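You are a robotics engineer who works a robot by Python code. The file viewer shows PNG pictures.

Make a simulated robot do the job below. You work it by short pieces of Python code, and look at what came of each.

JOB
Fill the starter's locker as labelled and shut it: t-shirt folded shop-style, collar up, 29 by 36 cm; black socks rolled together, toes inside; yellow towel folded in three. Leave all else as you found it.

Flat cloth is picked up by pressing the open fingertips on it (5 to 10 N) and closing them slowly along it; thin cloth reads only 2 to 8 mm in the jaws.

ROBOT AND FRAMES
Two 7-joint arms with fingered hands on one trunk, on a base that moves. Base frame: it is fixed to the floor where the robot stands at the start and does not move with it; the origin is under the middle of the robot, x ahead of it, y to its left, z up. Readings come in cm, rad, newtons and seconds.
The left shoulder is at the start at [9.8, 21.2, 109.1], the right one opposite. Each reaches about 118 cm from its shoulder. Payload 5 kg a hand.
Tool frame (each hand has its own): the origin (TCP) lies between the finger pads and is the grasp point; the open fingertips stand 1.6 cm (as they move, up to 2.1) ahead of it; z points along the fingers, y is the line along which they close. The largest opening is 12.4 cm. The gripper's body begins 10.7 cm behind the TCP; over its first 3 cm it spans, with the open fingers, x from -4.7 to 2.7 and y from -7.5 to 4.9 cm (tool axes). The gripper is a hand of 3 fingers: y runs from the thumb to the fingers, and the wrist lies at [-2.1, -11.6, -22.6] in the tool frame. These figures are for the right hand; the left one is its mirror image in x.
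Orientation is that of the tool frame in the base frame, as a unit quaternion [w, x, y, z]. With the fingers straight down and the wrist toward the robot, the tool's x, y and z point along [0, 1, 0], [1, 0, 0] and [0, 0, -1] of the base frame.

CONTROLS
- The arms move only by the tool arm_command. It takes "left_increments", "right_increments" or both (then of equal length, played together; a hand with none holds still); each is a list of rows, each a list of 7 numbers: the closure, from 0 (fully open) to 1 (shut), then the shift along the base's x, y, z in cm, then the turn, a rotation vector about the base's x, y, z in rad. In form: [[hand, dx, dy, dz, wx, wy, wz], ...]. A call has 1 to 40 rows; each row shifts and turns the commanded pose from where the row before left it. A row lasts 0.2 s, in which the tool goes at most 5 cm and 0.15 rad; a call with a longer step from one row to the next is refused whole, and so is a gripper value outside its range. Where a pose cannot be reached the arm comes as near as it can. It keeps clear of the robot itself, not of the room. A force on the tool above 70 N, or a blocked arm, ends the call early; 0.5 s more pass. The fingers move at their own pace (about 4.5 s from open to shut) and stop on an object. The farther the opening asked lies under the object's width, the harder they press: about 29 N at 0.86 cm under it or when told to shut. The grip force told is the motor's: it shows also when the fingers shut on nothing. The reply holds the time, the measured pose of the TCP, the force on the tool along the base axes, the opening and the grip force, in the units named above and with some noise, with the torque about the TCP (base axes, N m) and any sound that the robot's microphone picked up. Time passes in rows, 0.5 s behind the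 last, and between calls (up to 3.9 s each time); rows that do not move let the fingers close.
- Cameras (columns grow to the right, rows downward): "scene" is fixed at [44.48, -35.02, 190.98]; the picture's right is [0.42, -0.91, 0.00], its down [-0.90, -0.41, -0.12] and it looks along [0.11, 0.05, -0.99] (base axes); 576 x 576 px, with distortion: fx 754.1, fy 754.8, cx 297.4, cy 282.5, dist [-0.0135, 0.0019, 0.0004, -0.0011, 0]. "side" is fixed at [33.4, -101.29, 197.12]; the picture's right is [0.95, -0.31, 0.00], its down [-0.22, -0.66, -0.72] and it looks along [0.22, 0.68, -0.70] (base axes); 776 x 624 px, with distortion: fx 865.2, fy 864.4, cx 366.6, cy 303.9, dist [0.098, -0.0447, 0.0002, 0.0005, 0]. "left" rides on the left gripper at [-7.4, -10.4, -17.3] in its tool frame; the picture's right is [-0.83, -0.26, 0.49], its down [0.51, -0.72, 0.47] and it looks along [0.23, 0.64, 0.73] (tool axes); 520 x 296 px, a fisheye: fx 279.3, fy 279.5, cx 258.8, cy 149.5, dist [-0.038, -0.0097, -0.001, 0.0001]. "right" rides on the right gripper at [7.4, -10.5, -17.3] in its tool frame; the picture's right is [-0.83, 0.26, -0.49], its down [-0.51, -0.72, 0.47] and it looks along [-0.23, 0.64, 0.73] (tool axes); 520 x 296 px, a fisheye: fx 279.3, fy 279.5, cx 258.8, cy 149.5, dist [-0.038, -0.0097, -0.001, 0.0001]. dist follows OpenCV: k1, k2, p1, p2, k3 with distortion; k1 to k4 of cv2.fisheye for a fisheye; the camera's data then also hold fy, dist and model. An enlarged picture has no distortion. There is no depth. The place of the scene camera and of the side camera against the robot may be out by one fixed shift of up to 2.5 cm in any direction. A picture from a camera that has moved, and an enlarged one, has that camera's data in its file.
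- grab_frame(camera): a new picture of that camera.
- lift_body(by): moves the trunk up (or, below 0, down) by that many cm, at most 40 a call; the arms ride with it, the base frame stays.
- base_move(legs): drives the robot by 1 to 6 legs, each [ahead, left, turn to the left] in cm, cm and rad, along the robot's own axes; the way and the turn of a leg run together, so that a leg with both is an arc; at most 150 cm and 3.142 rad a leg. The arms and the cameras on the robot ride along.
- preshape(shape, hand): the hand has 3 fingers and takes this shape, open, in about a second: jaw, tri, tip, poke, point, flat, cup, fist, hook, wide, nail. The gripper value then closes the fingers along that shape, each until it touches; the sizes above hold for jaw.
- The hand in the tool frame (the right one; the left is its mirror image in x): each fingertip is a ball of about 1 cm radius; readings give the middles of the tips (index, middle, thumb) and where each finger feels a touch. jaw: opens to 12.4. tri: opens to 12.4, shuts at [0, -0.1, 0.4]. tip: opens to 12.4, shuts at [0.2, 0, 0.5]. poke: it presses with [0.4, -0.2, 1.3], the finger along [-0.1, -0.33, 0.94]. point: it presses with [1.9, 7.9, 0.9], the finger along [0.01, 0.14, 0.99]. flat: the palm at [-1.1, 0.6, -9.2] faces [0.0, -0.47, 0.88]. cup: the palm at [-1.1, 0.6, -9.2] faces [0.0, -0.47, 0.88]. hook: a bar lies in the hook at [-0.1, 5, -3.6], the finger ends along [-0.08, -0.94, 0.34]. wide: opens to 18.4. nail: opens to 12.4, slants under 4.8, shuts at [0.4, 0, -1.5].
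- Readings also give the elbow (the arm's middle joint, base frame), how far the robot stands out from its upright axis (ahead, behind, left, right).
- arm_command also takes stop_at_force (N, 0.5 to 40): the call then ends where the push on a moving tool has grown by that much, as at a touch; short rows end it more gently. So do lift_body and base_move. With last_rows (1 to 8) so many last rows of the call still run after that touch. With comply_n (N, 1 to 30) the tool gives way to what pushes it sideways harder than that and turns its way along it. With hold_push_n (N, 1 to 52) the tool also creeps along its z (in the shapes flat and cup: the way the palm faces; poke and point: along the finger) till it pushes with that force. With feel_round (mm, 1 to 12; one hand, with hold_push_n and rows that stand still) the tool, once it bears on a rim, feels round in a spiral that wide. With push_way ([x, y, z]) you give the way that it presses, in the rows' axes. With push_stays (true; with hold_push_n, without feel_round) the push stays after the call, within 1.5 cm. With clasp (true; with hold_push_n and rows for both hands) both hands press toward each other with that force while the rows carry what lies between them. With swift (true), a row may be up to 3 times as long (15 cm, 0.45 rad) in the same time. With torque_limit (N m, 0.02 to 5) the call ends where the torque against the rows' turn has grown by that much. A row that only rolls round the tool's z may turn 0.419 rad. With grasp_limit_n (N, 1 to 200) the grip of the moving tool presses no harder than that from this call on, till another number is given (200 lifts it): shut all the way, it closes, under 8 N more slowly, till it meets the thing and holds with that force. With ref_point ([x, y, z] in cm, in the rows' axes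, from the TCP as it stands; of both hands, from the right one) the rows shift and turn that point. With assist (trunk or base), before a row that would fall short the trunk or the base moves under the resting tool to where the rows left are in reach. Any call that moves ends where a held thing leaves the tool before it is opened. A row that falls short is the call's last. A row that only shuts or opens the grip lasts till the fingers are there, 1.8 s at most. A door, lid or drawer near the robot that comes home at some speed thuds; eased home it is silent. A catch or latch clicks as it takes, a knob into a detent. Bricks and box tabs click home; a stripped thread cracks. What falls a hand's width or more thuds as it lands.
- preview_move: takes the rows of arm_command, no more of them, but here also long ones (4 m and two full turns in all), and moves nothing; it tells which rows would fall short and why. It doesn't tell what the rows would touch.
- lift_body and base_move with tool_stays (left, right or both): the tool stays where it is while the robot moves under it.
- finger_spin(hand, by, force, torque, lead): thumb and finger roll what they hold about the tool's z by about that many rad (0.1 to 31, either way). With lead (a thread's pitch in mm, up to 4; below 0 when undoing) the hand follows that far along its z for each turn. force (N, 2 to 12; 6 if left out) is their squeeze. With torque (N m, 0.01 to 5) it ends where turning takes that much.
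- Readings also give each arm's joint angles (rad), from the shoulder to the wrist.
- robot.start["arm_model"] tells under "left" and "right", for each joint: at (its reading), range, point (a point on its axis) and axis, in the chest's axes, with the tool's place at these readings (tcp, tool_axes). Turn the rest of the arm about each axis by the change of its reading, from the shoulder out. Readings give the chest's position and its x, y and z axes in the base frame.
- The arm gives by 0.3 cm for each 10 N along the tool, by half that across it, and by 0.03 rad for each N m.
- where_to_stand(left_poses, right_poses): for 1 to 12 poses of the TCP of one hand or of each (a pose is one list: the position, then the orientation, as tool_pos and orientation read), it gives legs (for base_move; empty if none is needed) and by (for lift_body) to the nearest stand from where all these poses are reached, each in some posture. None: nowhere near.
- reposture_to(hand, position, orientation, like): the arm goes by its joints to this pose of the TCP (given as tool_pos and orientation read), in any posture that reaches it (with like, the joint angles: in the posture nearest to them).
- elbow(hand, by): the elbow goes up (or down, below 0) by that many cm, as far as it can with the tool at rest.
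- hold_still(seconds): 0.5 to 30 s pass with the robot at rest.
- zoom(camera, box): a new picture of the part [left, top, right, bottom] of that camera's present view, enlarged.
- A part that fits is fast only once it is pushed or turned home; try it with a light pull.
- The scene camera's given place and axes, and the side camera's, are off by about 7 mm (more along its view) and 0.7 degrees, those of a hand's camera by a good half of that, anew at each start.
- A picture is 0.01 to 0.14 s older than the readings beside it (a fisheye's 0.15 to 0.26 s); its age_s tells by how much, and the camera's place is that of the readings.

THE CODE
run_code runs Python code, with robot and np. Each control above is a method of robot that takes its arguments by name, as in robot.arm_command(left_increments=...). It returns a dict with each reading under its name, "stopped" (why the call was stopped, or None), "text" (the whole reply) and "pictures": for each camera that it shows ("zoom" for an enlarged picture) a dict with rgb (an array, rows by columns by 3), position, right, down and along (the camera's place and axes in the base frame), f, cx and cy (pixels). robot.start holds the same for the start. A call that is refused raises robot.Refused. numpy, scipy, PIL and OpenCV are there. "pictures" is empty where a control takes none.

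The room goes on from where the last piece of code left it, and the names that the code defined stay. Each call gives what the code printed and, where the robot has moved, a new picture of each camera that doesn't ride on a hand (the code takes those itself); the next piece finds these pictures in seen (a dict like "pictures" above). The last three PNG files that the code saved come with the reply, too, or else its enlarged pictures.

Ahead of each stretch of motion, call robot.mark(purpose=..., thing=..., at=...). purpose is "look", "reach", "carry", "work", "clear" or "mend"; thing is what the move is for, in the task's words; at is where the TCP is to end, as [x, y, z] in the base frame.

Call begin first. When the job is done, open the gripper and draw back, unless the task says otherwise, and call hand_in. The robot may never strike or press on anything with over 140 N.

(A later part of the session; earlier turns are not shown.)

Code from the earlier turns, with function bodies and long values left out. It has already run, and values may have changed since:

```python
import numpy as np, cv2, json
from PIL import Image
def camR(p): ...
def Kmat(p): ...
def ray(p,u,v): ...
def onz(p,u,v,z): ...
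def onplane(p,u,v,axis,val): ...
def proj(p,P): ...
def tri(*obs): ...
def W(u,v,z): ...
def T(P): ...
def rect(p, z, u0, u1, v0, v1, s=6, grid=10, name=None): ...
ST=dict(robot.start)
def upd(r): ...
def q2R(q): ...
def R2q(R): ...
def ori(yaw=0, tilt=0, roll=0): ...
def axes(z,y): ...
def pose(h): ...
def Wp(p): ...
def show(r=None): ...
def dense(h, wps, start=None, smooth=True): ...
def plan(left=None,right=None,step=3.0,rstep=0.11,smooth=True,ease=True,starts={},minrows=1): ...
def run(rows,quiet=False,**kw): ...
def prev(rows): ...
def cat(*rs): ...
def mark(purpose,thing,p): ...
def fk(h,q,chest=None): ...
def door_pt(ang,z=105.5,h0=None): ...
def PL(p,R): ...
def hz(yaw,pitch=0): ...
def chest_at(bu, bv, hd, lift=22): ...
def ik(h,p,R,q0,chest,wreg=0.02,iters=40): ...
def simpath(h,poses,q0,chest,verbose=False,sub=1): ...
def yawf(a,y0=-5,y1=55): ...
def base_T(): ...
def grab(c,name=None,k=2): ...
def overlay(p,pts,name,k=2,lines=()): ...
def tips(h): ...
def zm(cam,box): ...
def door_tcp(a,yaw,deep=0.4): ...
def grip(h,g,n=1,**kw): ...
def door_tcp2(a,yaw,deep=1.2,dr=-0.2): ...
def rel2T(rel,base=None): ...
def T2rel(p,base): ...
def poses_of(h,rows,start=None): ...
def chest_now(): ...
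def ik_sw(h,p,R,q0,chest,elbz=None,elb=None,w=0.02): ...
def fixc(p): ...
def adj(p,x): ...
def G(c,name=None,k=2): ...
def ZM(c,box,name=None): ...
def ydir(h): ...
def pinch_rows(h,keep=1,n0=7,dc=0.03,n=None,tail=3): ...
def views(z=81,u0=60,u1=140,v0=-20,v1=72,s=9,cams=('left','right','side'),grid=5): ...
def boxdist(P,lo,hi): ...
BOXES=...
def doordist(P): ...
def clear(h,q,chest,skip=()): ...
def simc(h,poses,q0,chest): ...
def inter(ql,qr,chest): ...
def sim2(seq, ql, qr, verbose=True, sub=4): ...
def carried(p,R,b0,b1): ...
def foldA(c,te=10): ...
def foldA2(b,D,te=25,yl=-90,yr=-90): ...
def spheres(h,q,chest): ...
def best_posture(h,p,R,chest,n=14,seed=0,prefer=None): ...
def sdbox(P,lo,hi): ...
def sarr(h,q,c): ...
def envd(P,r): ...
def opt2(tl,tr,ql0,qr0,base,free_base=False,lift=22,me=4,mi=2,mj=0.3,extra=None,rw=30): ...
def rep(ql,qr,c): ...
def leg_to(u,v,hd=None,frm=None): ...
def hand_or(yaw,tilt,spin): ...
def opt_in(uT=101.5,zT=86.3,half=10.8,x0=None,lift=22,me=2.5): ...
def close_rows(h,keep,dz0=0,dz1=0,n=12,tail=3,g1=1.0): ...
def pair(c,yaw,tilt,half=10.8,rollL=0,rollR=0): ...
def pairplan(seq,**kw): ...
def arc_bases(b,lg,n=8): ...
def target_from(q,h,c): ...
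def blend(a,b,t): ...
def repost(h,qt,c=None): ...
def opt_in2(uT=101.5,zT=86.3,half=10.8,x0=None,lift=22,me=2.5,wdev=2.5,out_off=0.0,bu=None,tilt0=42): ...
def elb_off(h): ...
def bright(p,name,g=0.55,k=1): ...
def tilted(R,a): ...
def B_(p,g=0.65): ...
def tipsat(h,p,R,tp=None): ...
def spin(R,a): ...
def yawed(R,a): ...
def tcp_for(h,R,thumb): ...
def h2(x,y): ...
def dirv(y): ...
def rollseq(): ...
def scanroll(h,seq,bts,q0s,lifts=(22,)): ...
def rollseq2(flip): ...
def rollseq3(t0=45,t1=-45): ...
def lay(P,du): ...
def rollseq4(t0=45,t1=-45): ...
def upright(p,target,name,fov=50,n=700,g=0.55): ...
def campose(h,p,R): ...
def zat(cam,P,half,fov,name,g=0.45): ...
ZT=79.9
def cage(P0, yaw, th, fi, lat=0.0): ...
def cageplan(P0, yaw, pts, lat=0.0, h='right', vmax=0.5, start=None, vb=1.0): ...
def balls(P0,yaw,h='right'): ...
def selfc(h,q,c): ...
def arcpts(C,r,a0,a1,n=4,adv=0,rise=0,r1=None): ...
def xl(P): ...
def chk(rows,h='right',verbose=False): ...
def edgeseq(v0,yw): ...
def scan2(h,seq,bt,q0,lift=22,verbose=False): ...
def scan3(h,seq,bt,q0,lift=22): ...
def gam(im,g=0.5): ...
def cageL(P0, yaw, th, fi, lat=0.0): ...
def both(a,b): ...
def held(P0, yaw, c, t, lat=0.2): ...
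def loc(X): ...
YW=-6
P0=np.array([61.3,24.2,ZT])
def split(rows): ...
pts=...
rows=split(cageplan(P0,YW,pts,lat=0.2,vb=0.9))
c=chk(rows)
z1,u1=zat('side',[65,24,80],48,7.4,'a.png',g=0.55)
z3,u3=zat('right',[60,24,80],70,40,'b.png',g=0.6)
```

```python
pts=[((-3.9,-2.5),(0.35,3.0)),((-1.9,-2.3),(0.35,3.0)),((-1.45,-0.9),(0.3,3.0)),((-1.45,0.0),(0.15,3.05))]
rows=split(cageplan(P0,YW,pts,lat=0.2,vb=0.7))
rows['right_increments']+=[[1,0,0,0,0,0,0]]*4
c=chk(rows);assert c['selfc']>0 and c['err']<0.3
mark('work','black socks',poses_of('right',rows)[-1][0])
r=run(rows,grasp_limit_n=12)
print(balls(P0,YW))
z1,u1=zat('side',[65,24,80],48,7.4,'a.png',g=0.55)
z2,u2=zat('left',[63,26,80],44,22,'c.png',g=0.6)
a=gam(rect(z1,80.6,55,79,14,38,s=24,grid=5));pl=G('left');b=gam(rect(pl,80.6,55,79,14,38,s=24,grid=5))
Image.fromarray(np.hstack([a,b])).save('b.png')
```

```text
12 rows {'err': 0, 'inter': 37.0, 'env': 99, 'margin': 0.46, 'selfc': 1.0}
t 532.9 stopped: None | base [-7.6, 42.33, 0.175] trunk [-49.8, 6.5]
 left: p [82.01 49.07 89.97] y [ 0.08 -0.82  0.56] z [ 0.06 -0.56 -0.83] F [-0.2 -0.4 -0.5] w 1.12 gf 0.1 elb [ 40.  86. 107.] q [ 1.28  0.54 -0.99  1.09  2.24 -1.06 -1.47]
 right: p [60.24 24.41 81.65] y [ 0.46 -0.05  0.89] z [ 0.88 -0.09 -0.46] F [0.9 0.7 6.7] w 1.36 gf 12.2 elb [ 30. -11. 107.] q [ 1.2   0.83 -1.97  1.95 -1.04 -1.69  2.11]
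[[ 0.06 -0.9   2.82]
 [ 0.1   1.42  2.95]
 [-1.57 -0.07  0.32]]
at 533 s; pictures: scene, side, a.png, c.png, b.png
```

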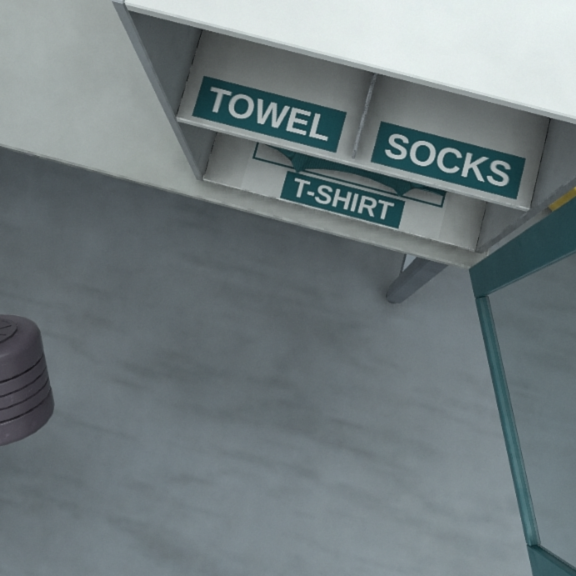

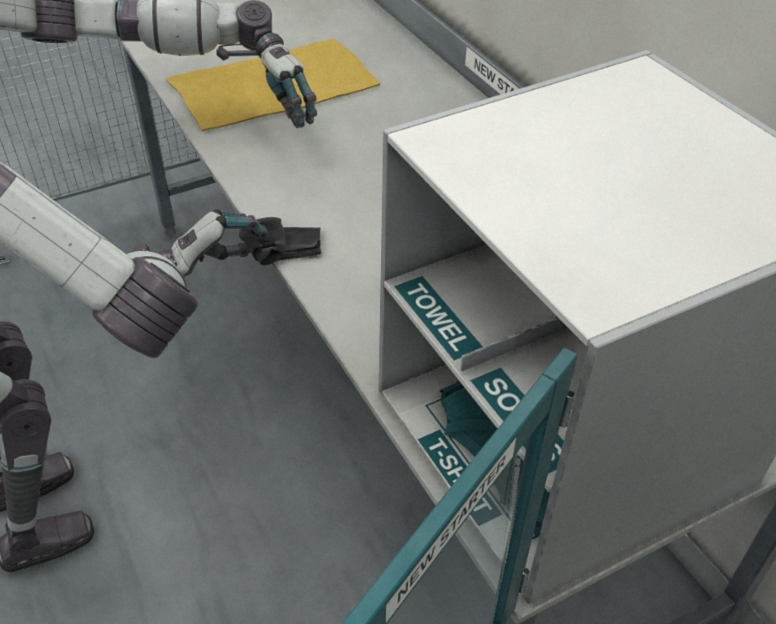

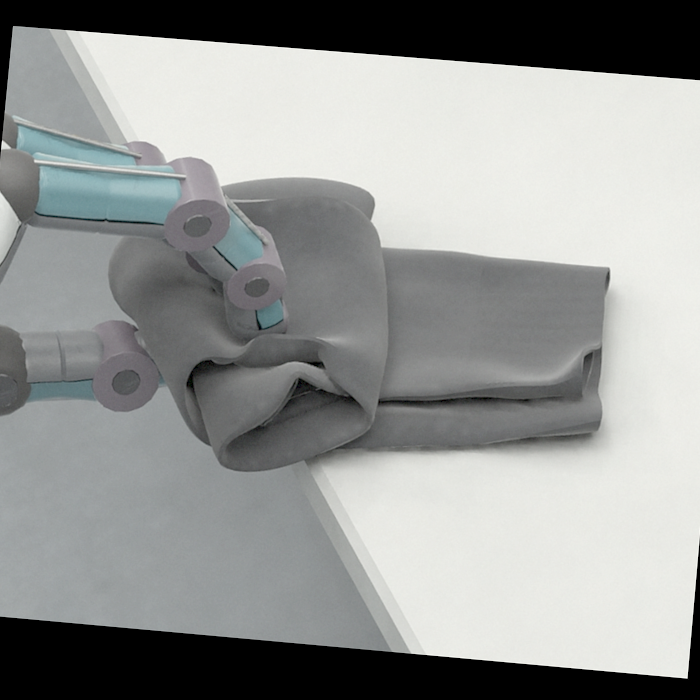

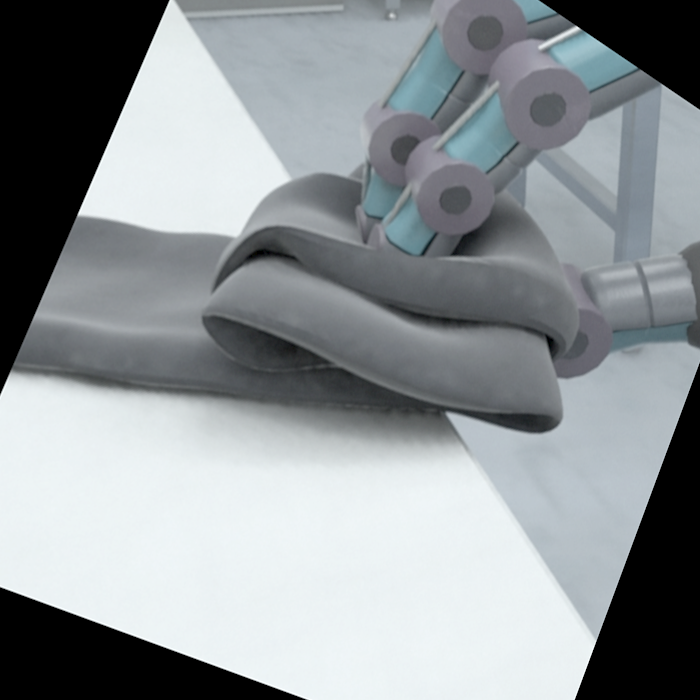

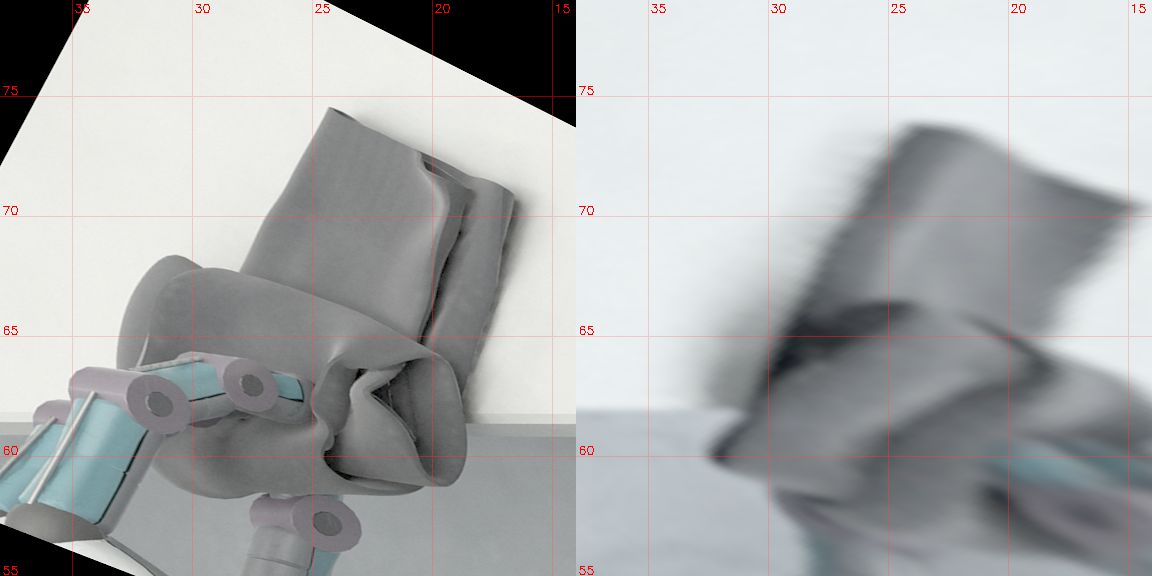

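```python
P0=np.array([61.3,24.15,ZT])
fl=[held(P0,-10,(-0.8,3.7),35,0.2),held(P0,-15,(1.1,5.9),4,0.25),held(P0,-20,(4.0,6.0),-28,0.2),held(P0,-24,(6.9,4.5),-57,-0.2)]
print(fl[-1][0])
rows=plan(right=fl,step=1.4,rstep=0.13);c=chk(rows,verbose=True)
assert c['selfc']>0 and c['err']<0.3 and c['env']>3
mark('work','black socks',fl[-1][0])
r=run(rows)
YW=-24;P0=np.array([61.3,24.6,ZT])
print(balls(P0,YW))
z1,u1=zat('side',[67,22,81],48,7.4,'a.png',g=0.55)
z3,u3=zat('right',[67,23,81],80,45,'b.png',g=0.6)
z2,u2=zat('left',[68,24,81],50,26,'c.png',g=0.6)
```

```text
[68.09 21.57 84.63]
18 rows {'err': 0, 'inter': 22.6, 'env': 99, 'margin': 0.29, 'selfc': 1.0}
   left [82.01 49.07 89.97] q [ 1.24  0.52 -0.9   1.09  2.15 -1.1  -1.44] elb [ 40.  85. 106.] wr [ 81.8  71.4 102.2] m0.71 j5 {}
   right [68.09 21.57 84.63] q [ 1.56  0.7  -1.51  1.28  1.65 -1.52  0.97] elb [ 41.  -6. 118.] wr [ 78.7  14.5 106.6] m0.48 j6 {}
   inter (23.4, 'hand', 'cam')
t 537.0 stopped: None | base [-7.6, 42.33, 0.175] trunk [-49.8, 6.5]
 left: p [82.02 49.05 90.  ] y [ 0.08 -0.82  0.56] z [ 0.06 -0.56 -0.83] F [-0.3 -0.4 -0.5] w 1.12 gf 0.1 elb [ 40.  86. 107.] q [ 1.28  0.54 -0.99  1.09  2.24 -1.06 -1.47]
 right: p [68.01 21.53 84.56] y [ 0.5  -0.22 -0.84] z [-0.77  0.34 -0.54] F [ 0.4  0.3 -0.3] w 0.75 gf 12.3 elb [ 41.  -6. 118.] q [ 1.56  0.7  -1.52  1.28  1.65 -1.52  0.97]
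[[ 7.63 -0.69  3.5 ]
 [ 7.59  1.62  3.51]
 [ 6.21  0.05  5.93]]
at 538 s; pictures: scene, side, a.png, b.png, c.png
```

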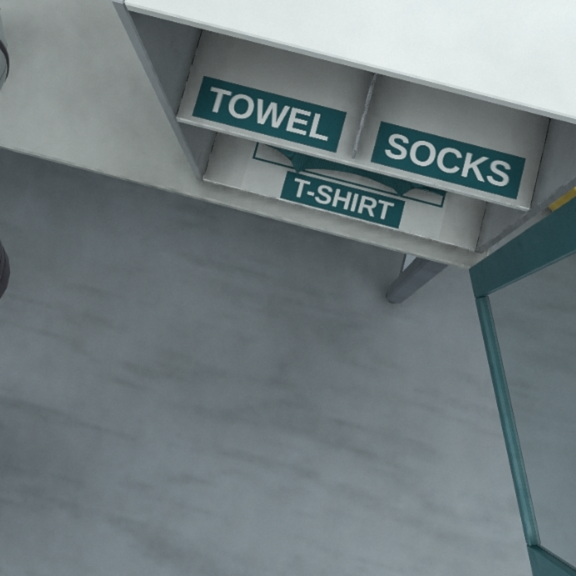

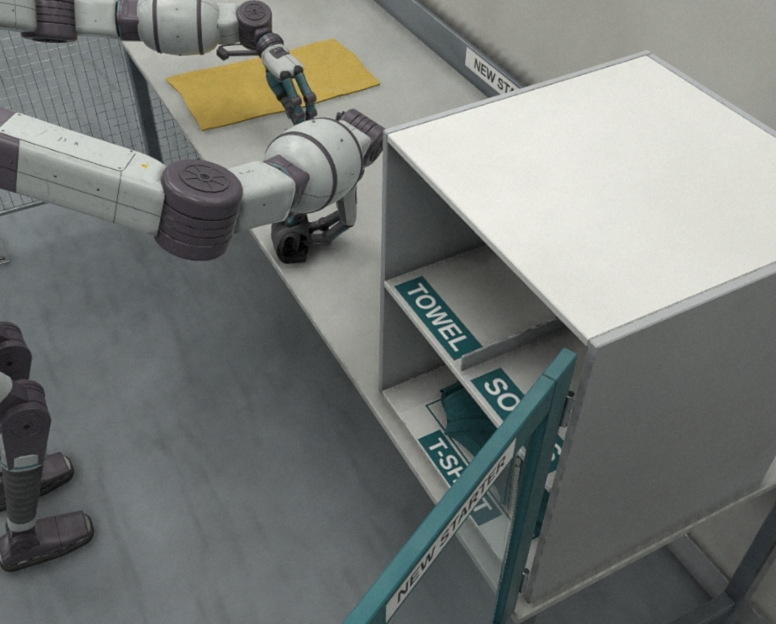

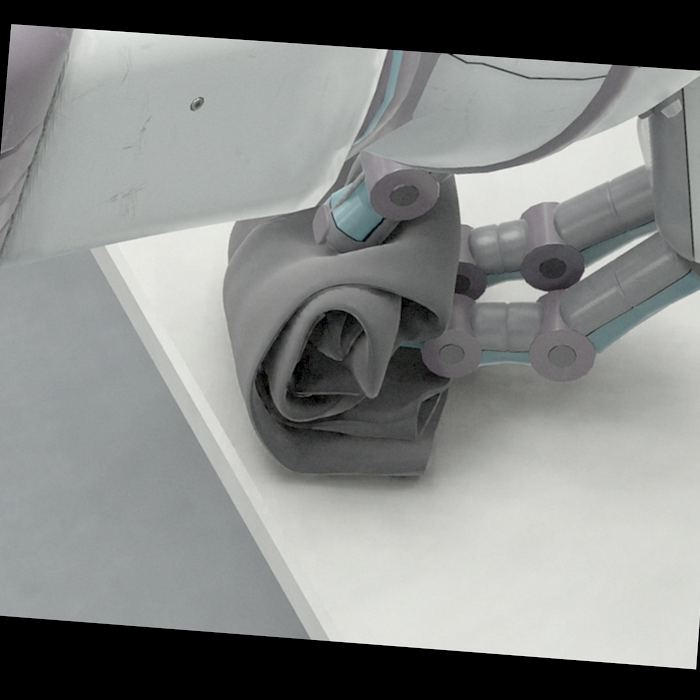

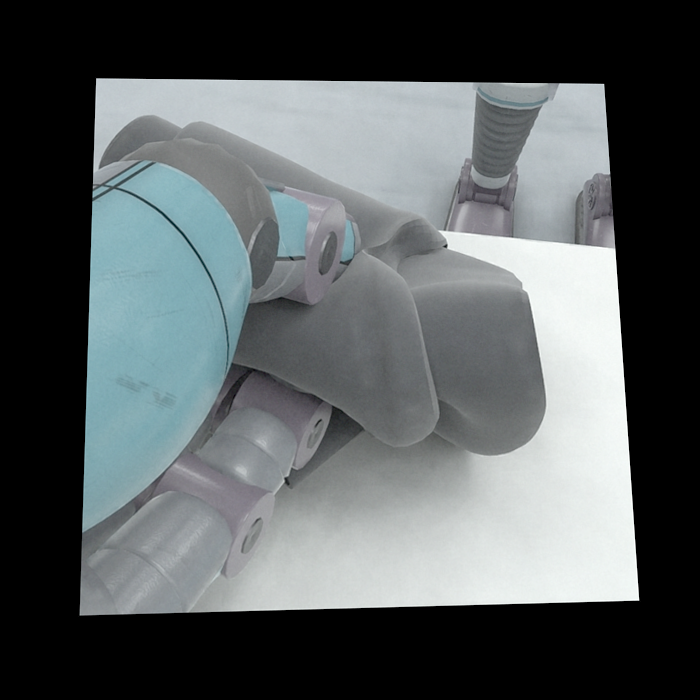

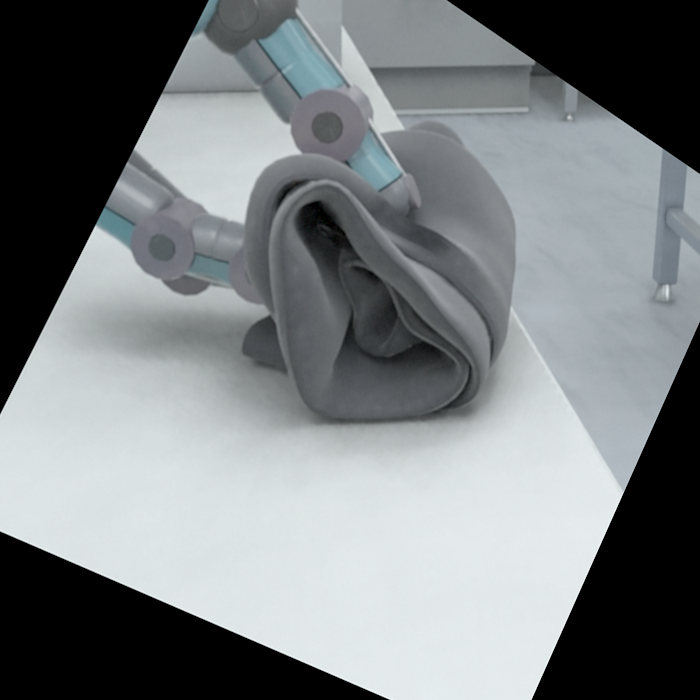

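```python
rows=split(cageplan(P0,YW,[((6.3,5.5),(7.55,3.6)),((6.3,6.0),(9.0,3.3)),((6.1,5.5),(11.2,3.1)),((5.7,4.6),(12.6,4.0))],lat=0.2,vb=0.7))
c=chk(rows);assert c['selfc']>0 and c['err']<0.3
mark('work','black socks',poses_of('right',rows)[-1][0])
r=run(rows)
print(balls(P0,YW))
z1,u1=zat('side',[67,22,82],40,6.2,'a.png',g=0.55)
z2,u2=zat('left',[68,24,82],46,24,'c.png',g=0.6)
z3,u3=zat('right',[67,23,82],90,50,'b.png',g=0.6)
```

```text
11 rows {'err': 0, 'inter': 22.2, 'env': 99, 'margin': 0.53, 'selfc': 1.0}
t 540.3 stopped: None | base [-7.6, 42.33, 0.175] trunk [-49.8, 6.5]
 left: p [82.01 49.04 89.99] y [ 0.08 -0.82  0.56] z [ 0.06 -0.56 -0.83] F [-0.2 -0.3 -0.4] w 1.12 gf 0.0 elb [ 40.  86. 107.] q [ 1.28  0.54 -0.99  1.09  2.24 -1.06 -1.47]
 right: p [69.69 20.85 84.6 ] y [ 0.91 -0.4  -0.09] z [-0.09  0.04 -1.  ] F [ 0.6 -0.2  0.6] w 4.69 gf 0.1 elb [ 36. -13. 120.] q [ 1.59  0.88 -1.66  1.89  0.69 -1.31  1.62]
[[12.49 -0.79  3.99]
 [12.49  1.67  3.88]
 [ 5.65  0.06  4.76]]
at 540 s; pictures: scene, side, a.png, c.png, b.png
```

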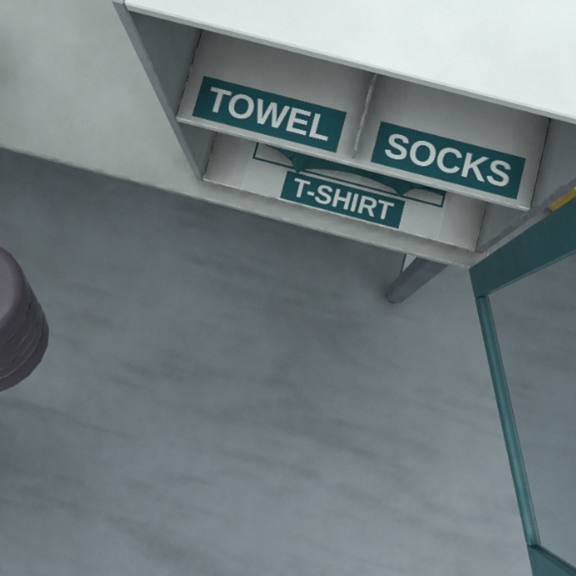

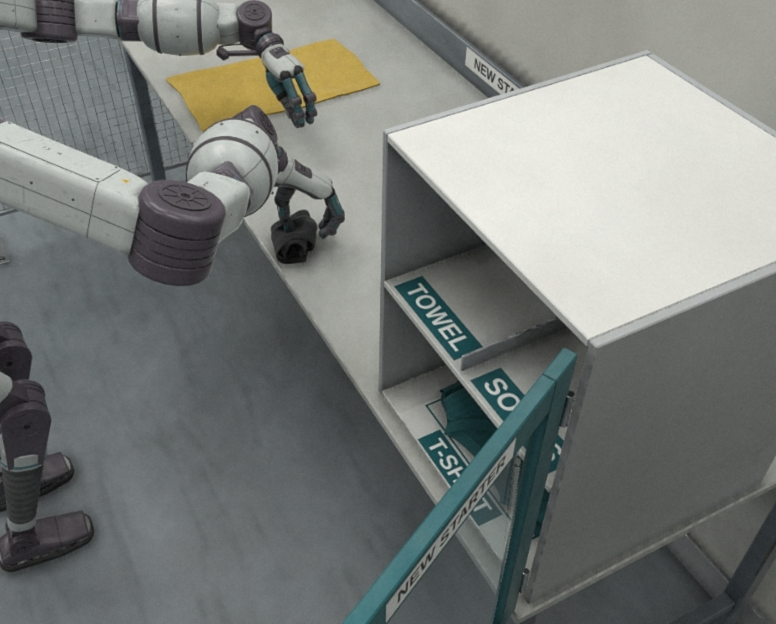

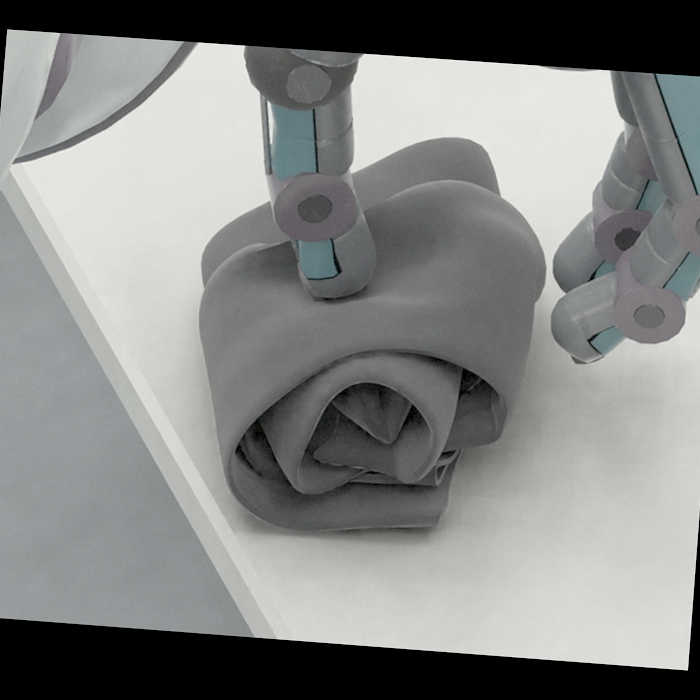

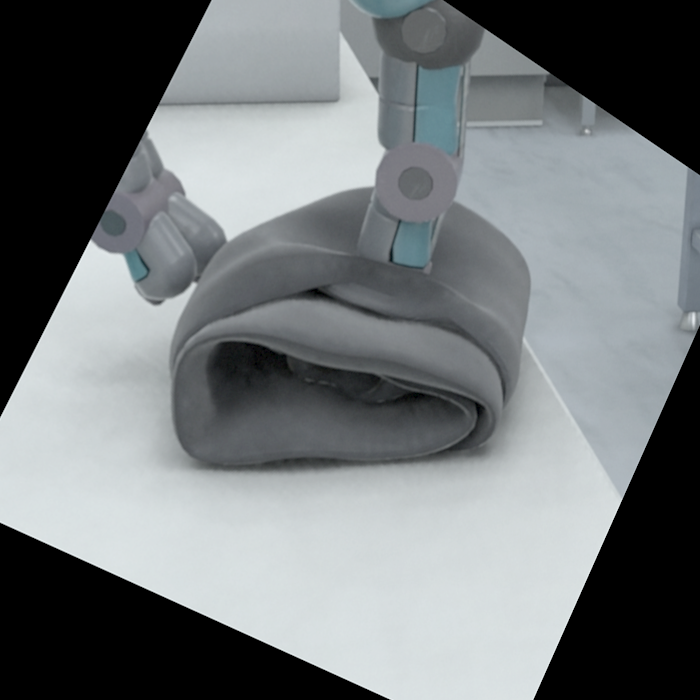

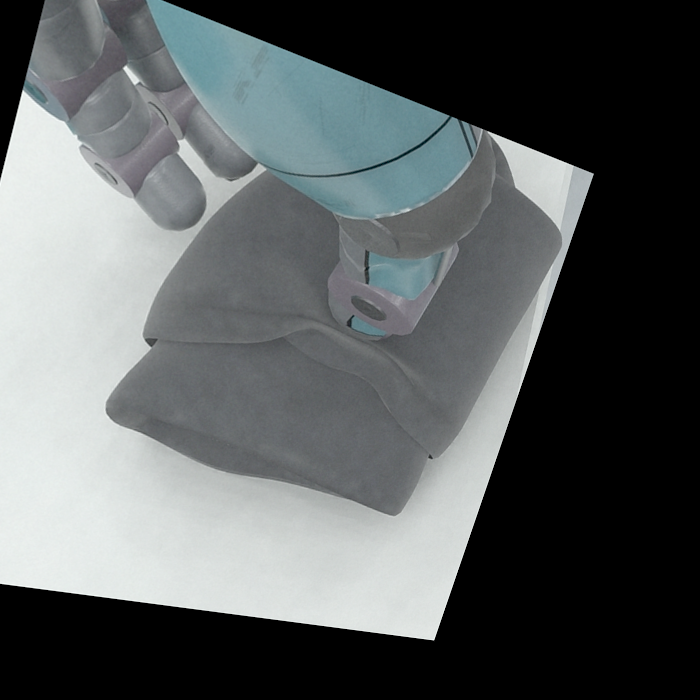

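```python
for nm,a,b in(('B rear left',(215,275),(435,455)),('B front left',(450,183),(147,338)),('A front left',(470,140),(110,410)),('A rear left',(205,255),(395,513))):
    X,e=tri((u1,*a),(u3,*b));print(nm,T(X).round(2),loc(X),e)
for nm,xy,z in(('rear right',(228,475),81.2),('front right',(508,425),82),('cuff B right',(437,522),80.3)): X=onz(u1,*xy,z);print(nm,T(X).round(2),loc(X))
print(BOXES)
```

```text
B rear left [64.07 25.57 82.83] [ 2.14 -2.02  2.93] [0.27, 0.27]
B front left [71.64 25.18 84.43] [ 9.21 -4.74  4.53] [0.34, 0.34]
A front left [72.55 27.13 83.96] [ 9.25 -6.89  4.06] [0.18, 0.18]
A rear left [64.57 27.31 82.11] [ 1.89 -3.81  2.21] [0.12, 0.12]
rear right [62.28 19.13 81.2 ] [3.12 4.6  1.3 ]
front right [69.85 17.38 82.  ] [10.75  3.12  2.1 ]
cuff B right [67.25 16.16 80.3 ] [8.87 5.29 0.4 ]
{'lwall': ([63.7, -22.1, 80], [107.7, -20.7, 134]), 'rwall': ([63.7, -64.89999999999999, 80], [107.7, -63.5, 134]), 'top': ([63.7, -64.89999999999999, 132.6], [107.7, -20.7, 134.1]), 'shelf': ([63.7, -64.89999999999999, 106.1], [107.7, -20.7, 107.6]), 'floor': ([63.7, -64.89999999999999, 80], [107.7, -20.7, 81.5]), 'back': ([106.2, -64.89999999999999, 80], [107.7, -20.7, 134]), 'div': ([64.4, -43.0, 107.6], [107, -42.199999999999996, 111]), 'table': ([61.3, -65.7, 77], [136, 141, 80]), 'rail': ([134.5, -65.7, 80], [137, 141, 90]), 'wall': ([137, -200, 0], [150, 300, 300]), 'fence': ([-100, 150, 0], [140, 160, 220])}
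at 540 s; pictures: none, as the robot has not moved
```

```python
pts=[((5.7,4.6),(12.6,4.0)),((5.5,4.7),(11.2,6.6)),((4.8,4.8),(8.0,6.9)),((4.1,4.9),(7.5,4.8)),((3.0,5.1),(7.4,3.2)),((-3.3,4.2),(3.4,3.15)),((-6.5,-0.3),(0.7,3.15)),((-4.3,-2.5),(0.4,3.15))]
rows=split(cageplan(P0,YW,pts,lat=0.2,vb=1.0))
c=chk(rows,verbose=True);assert c['selfc']>0 and c['err']<0.3
mark('reach','black socks',poses_of('right',rows)[-1][0])
r=run(rows)
print(balls(P0,YW))
z1,u1=zat('side',[61,23,80],40,6.2,'a.png',g=0.55)
z3,u3=zat('right',[60,24,80],70,40,'b.png',g=0.6)
z2,u2=zat('left',[62,26,80],44,22,'c.png',g=0.6)
```

```text
36 rows {'err': 0, 'inter': 22.6, 'env': 99, 'margin': 0.24, 'selfc': 1.0}
   left [82.01 49.04 89.99] q [ 1.24  0.52 -0.9   1.09  2.15 -1.1  -1.44] elb [ 40.  85. 106.] wr [ 81.8  71.4 102.2] m0.71 j5 {}
   right [59.22 25.52 80.49] q [ 0.55  0.65 -1.09  2.   -1.05 -1.52  1.64] elb [15. -5. 92.] wr [35.8 33.6 86. ] m0.49 j6 {}
   inter (34.2, 'hand', 'hand')
t 548.1 stopped: None | base [-7.6, 42.33, 0.175] trunk [-49.8, 6.5]
 left: p [82.   49.08 89.96] y [ 0.08 -0.82  0.56] z [ 0.06 -0.56 -0.83] F [-0.2 -0.4 -0.7] w 1.12 gf 0.2 elb [ 40.  86. 107.] q [ 1.28  0.54 -0.99  1.09  2.24 -1.06 -1.47]
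 right: p [59.26 25.52 80.52] y [ 0.58 -0.26  0.77] z [ 0.7  -0.31 -0.64] F [0.6 0.3 4.4] w 5.38 gf 0.0 elb [ 35.  -6. 106.] q [ 1.25  0.68 -1.95  2.   -0.63 -1.97  2.04]
[[ 0.5  -0.78  3.15]
 [ 0.51  1.57  3.18]
 [-4.23  0.09 -2.52]]
at 548 s; pictures: scene, side, a.png, b.png, c.png
```

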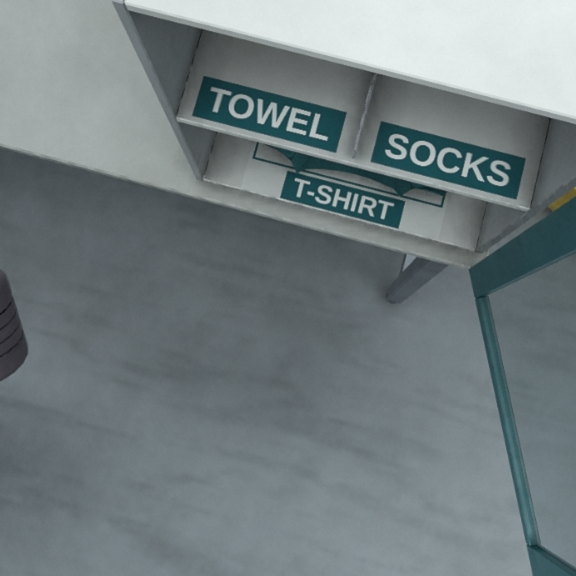

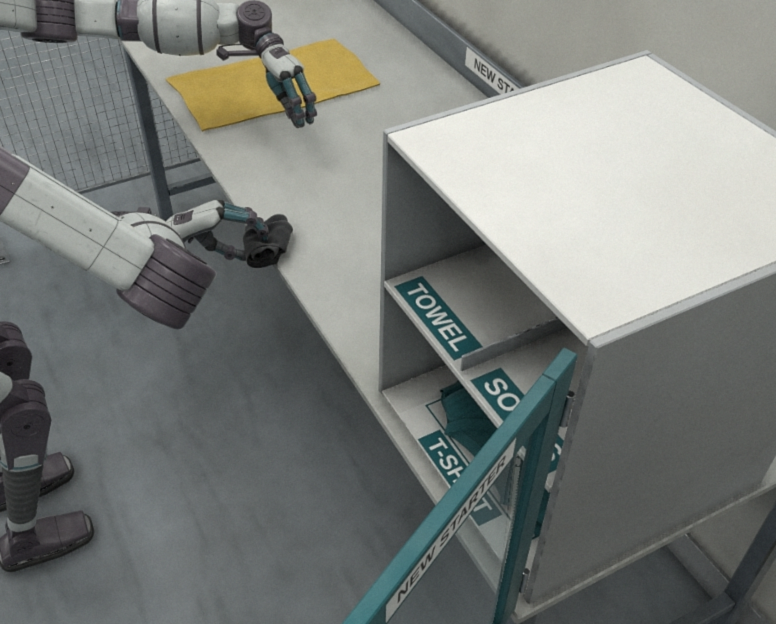

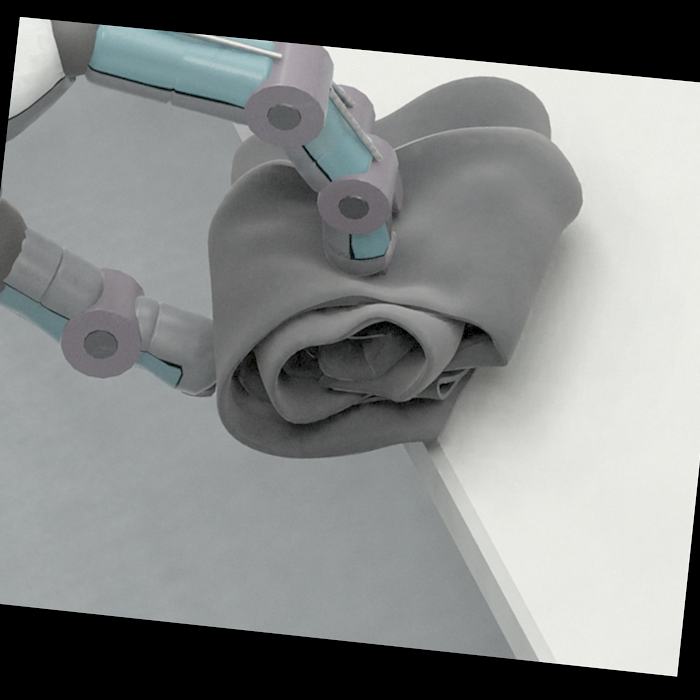

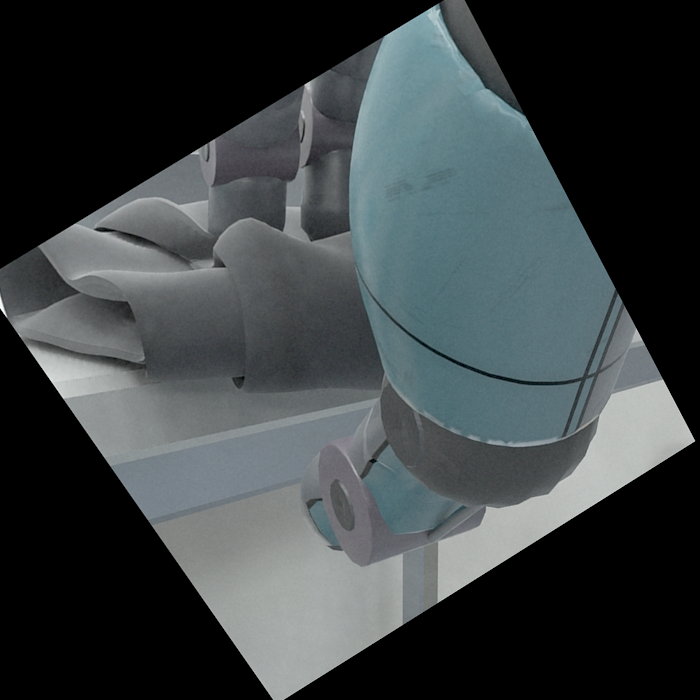

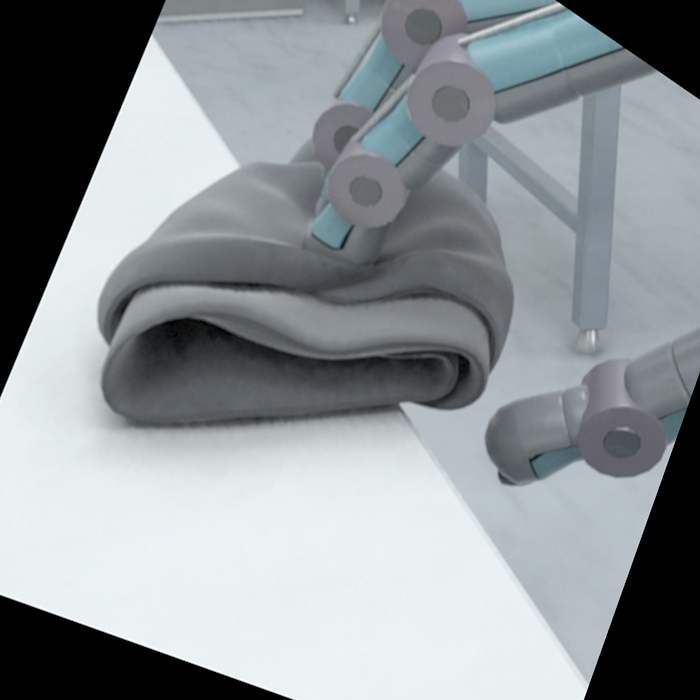

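```python
q=[cage(P0,-20,(-2.2,-2.2),(0.5,3.15),0.2),cage(P0,-16,(-1.45,-0.9),(0.4,3.15),0.2),cage(P0,-14,(-1.45,0.0),(0.25,3.15),0.2)]
rows=plan(right=q,step=0.7,minrows=8,ease=False);rows['right_increments']+=[[1,0,0,0,0,0,0]]*4
c=chk(rows,verbose=True);print(robot.preview_move(**rows)['text'][:300])
ps=G('side');
for nm,xy in(('label near-left',(470,380)),('label far-left',(500,368)),('div front',(462,368))): print(nm,T(onz(ps,*xy,107.6)).round(1))
pc=G('scene')
for nm,xy in(('label near-left',(370,162)),('label far-left',(380,121)),('label far-right',(526,158)),('shelf front right',(529,207))): print(nm,T(onz(pc,*xy,107.6)).round(1))
```

```text
12 rows {'err': 0, 'inter': 34.5, 'env': 99, 'margin': 0.34, 'selfc': 1.0}
   left [82.   49.08 89.96] q [ 1.24  0.52 -0.9   1.09  2.15 -1.1  -1.44] elb [ 40.  85. 106.] wr [ 81.8  71.4 102.2] m0.71 j5 {}
   right [60.36 24.83 81.67] q [ 0.61  0.76 -1.2   1.94 -1.25 -1.42  1.84] elb [16. -9. 96.] wr [35.3 28.9 82.2] m0.57 j4 {}
   inter (35.7, 'hand', 'hand')
every row is in reach
right fingertips at the last pose, as now bent (base frame): [[57.4, 35.6, 84.7], [57.2, 33.2, 84.7], [53.8, 35.0, 78.3]]
label near-left [ 64.6 -44.9 107.6]
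label far-left [ 69.5 -45.  107.6]
div front [ 64.9 -42.6 107.6]
label near-left [ 63.9 -44.8 107.6]
label far-left [ 68.9 -44.7 107.6]
label far-right [ 68.9 -61.9 107.6]
shelf front right [ 63.4 -63.5 107.6]
at 548 s; pictures: scene, side
```

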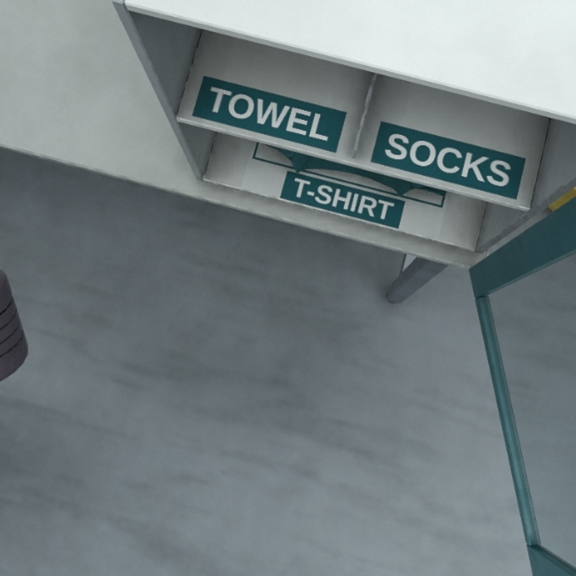

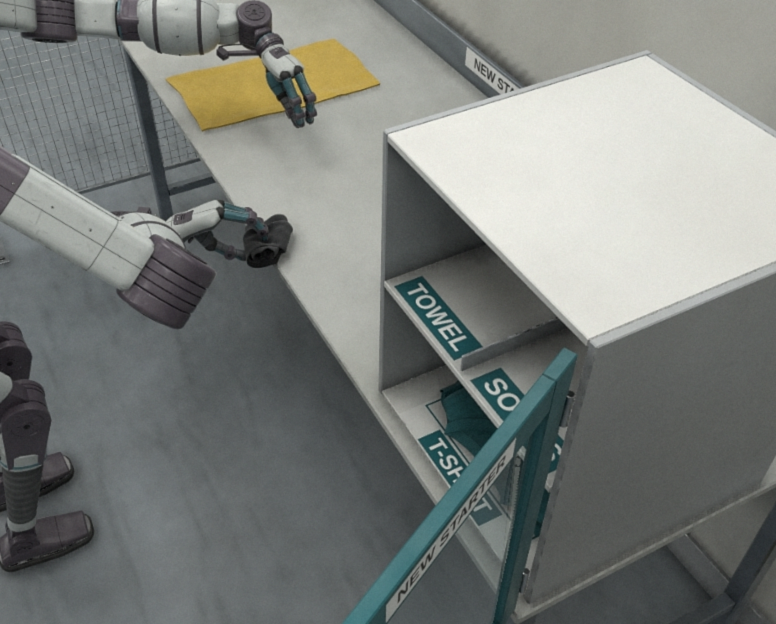

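```python
mark('reach','black socks',q[-1][0])
r=run(rows,grasp_limit_n=12)
YW=-14;print(balls(P0,YW))
z1,u1=zat('side',[61,23,81],40,6.2,'a.png',g=0.55)
z3,u3=zat('right',[60,24,81],70,40,'b.png',g=0.6)
z2,u2=zat('left',[62,26,81],44,22,'c.png',g=0.6)
print(ST['stands out'])
```

```text
t 551.1 stopped: None | base [-7.6, 42.33, 0.175] trunk [-49.8, 6.5]
 left: p [82.02 49.06 89.97] y [ 0.08 -0.82  0.56] z [ 0.06 -0.56 -0.83] F [-0.1 -0.5 -0.6] w 1.12 gf 0.0 elb [ 41.  86. 107.] q [ 1.28  0.54 -0.99  1.09  2.24 -1.06 -1.47]
 right: p [60.41 24.87 81.73] y [ 0.46 -0.12  0.88] z [ 0.86 -0.21 -0.47] F [1.  0.4 4.5] w 1.69 gf 11.8 elb [ 30.  -9. 104.] q [ 1.13  0.77 -1.86  1.94 -0.99 -1.78  2.01]
[[ 0.29 -0.87  3.04]
 [ 0.43  1.47  3.25]
 [-1.48 -0.13  0.2 ]]
[87.0, 26.0, 53.0, 61.0]
at 553 s; pictures: scene, side, a.png, b.png, c.png
```

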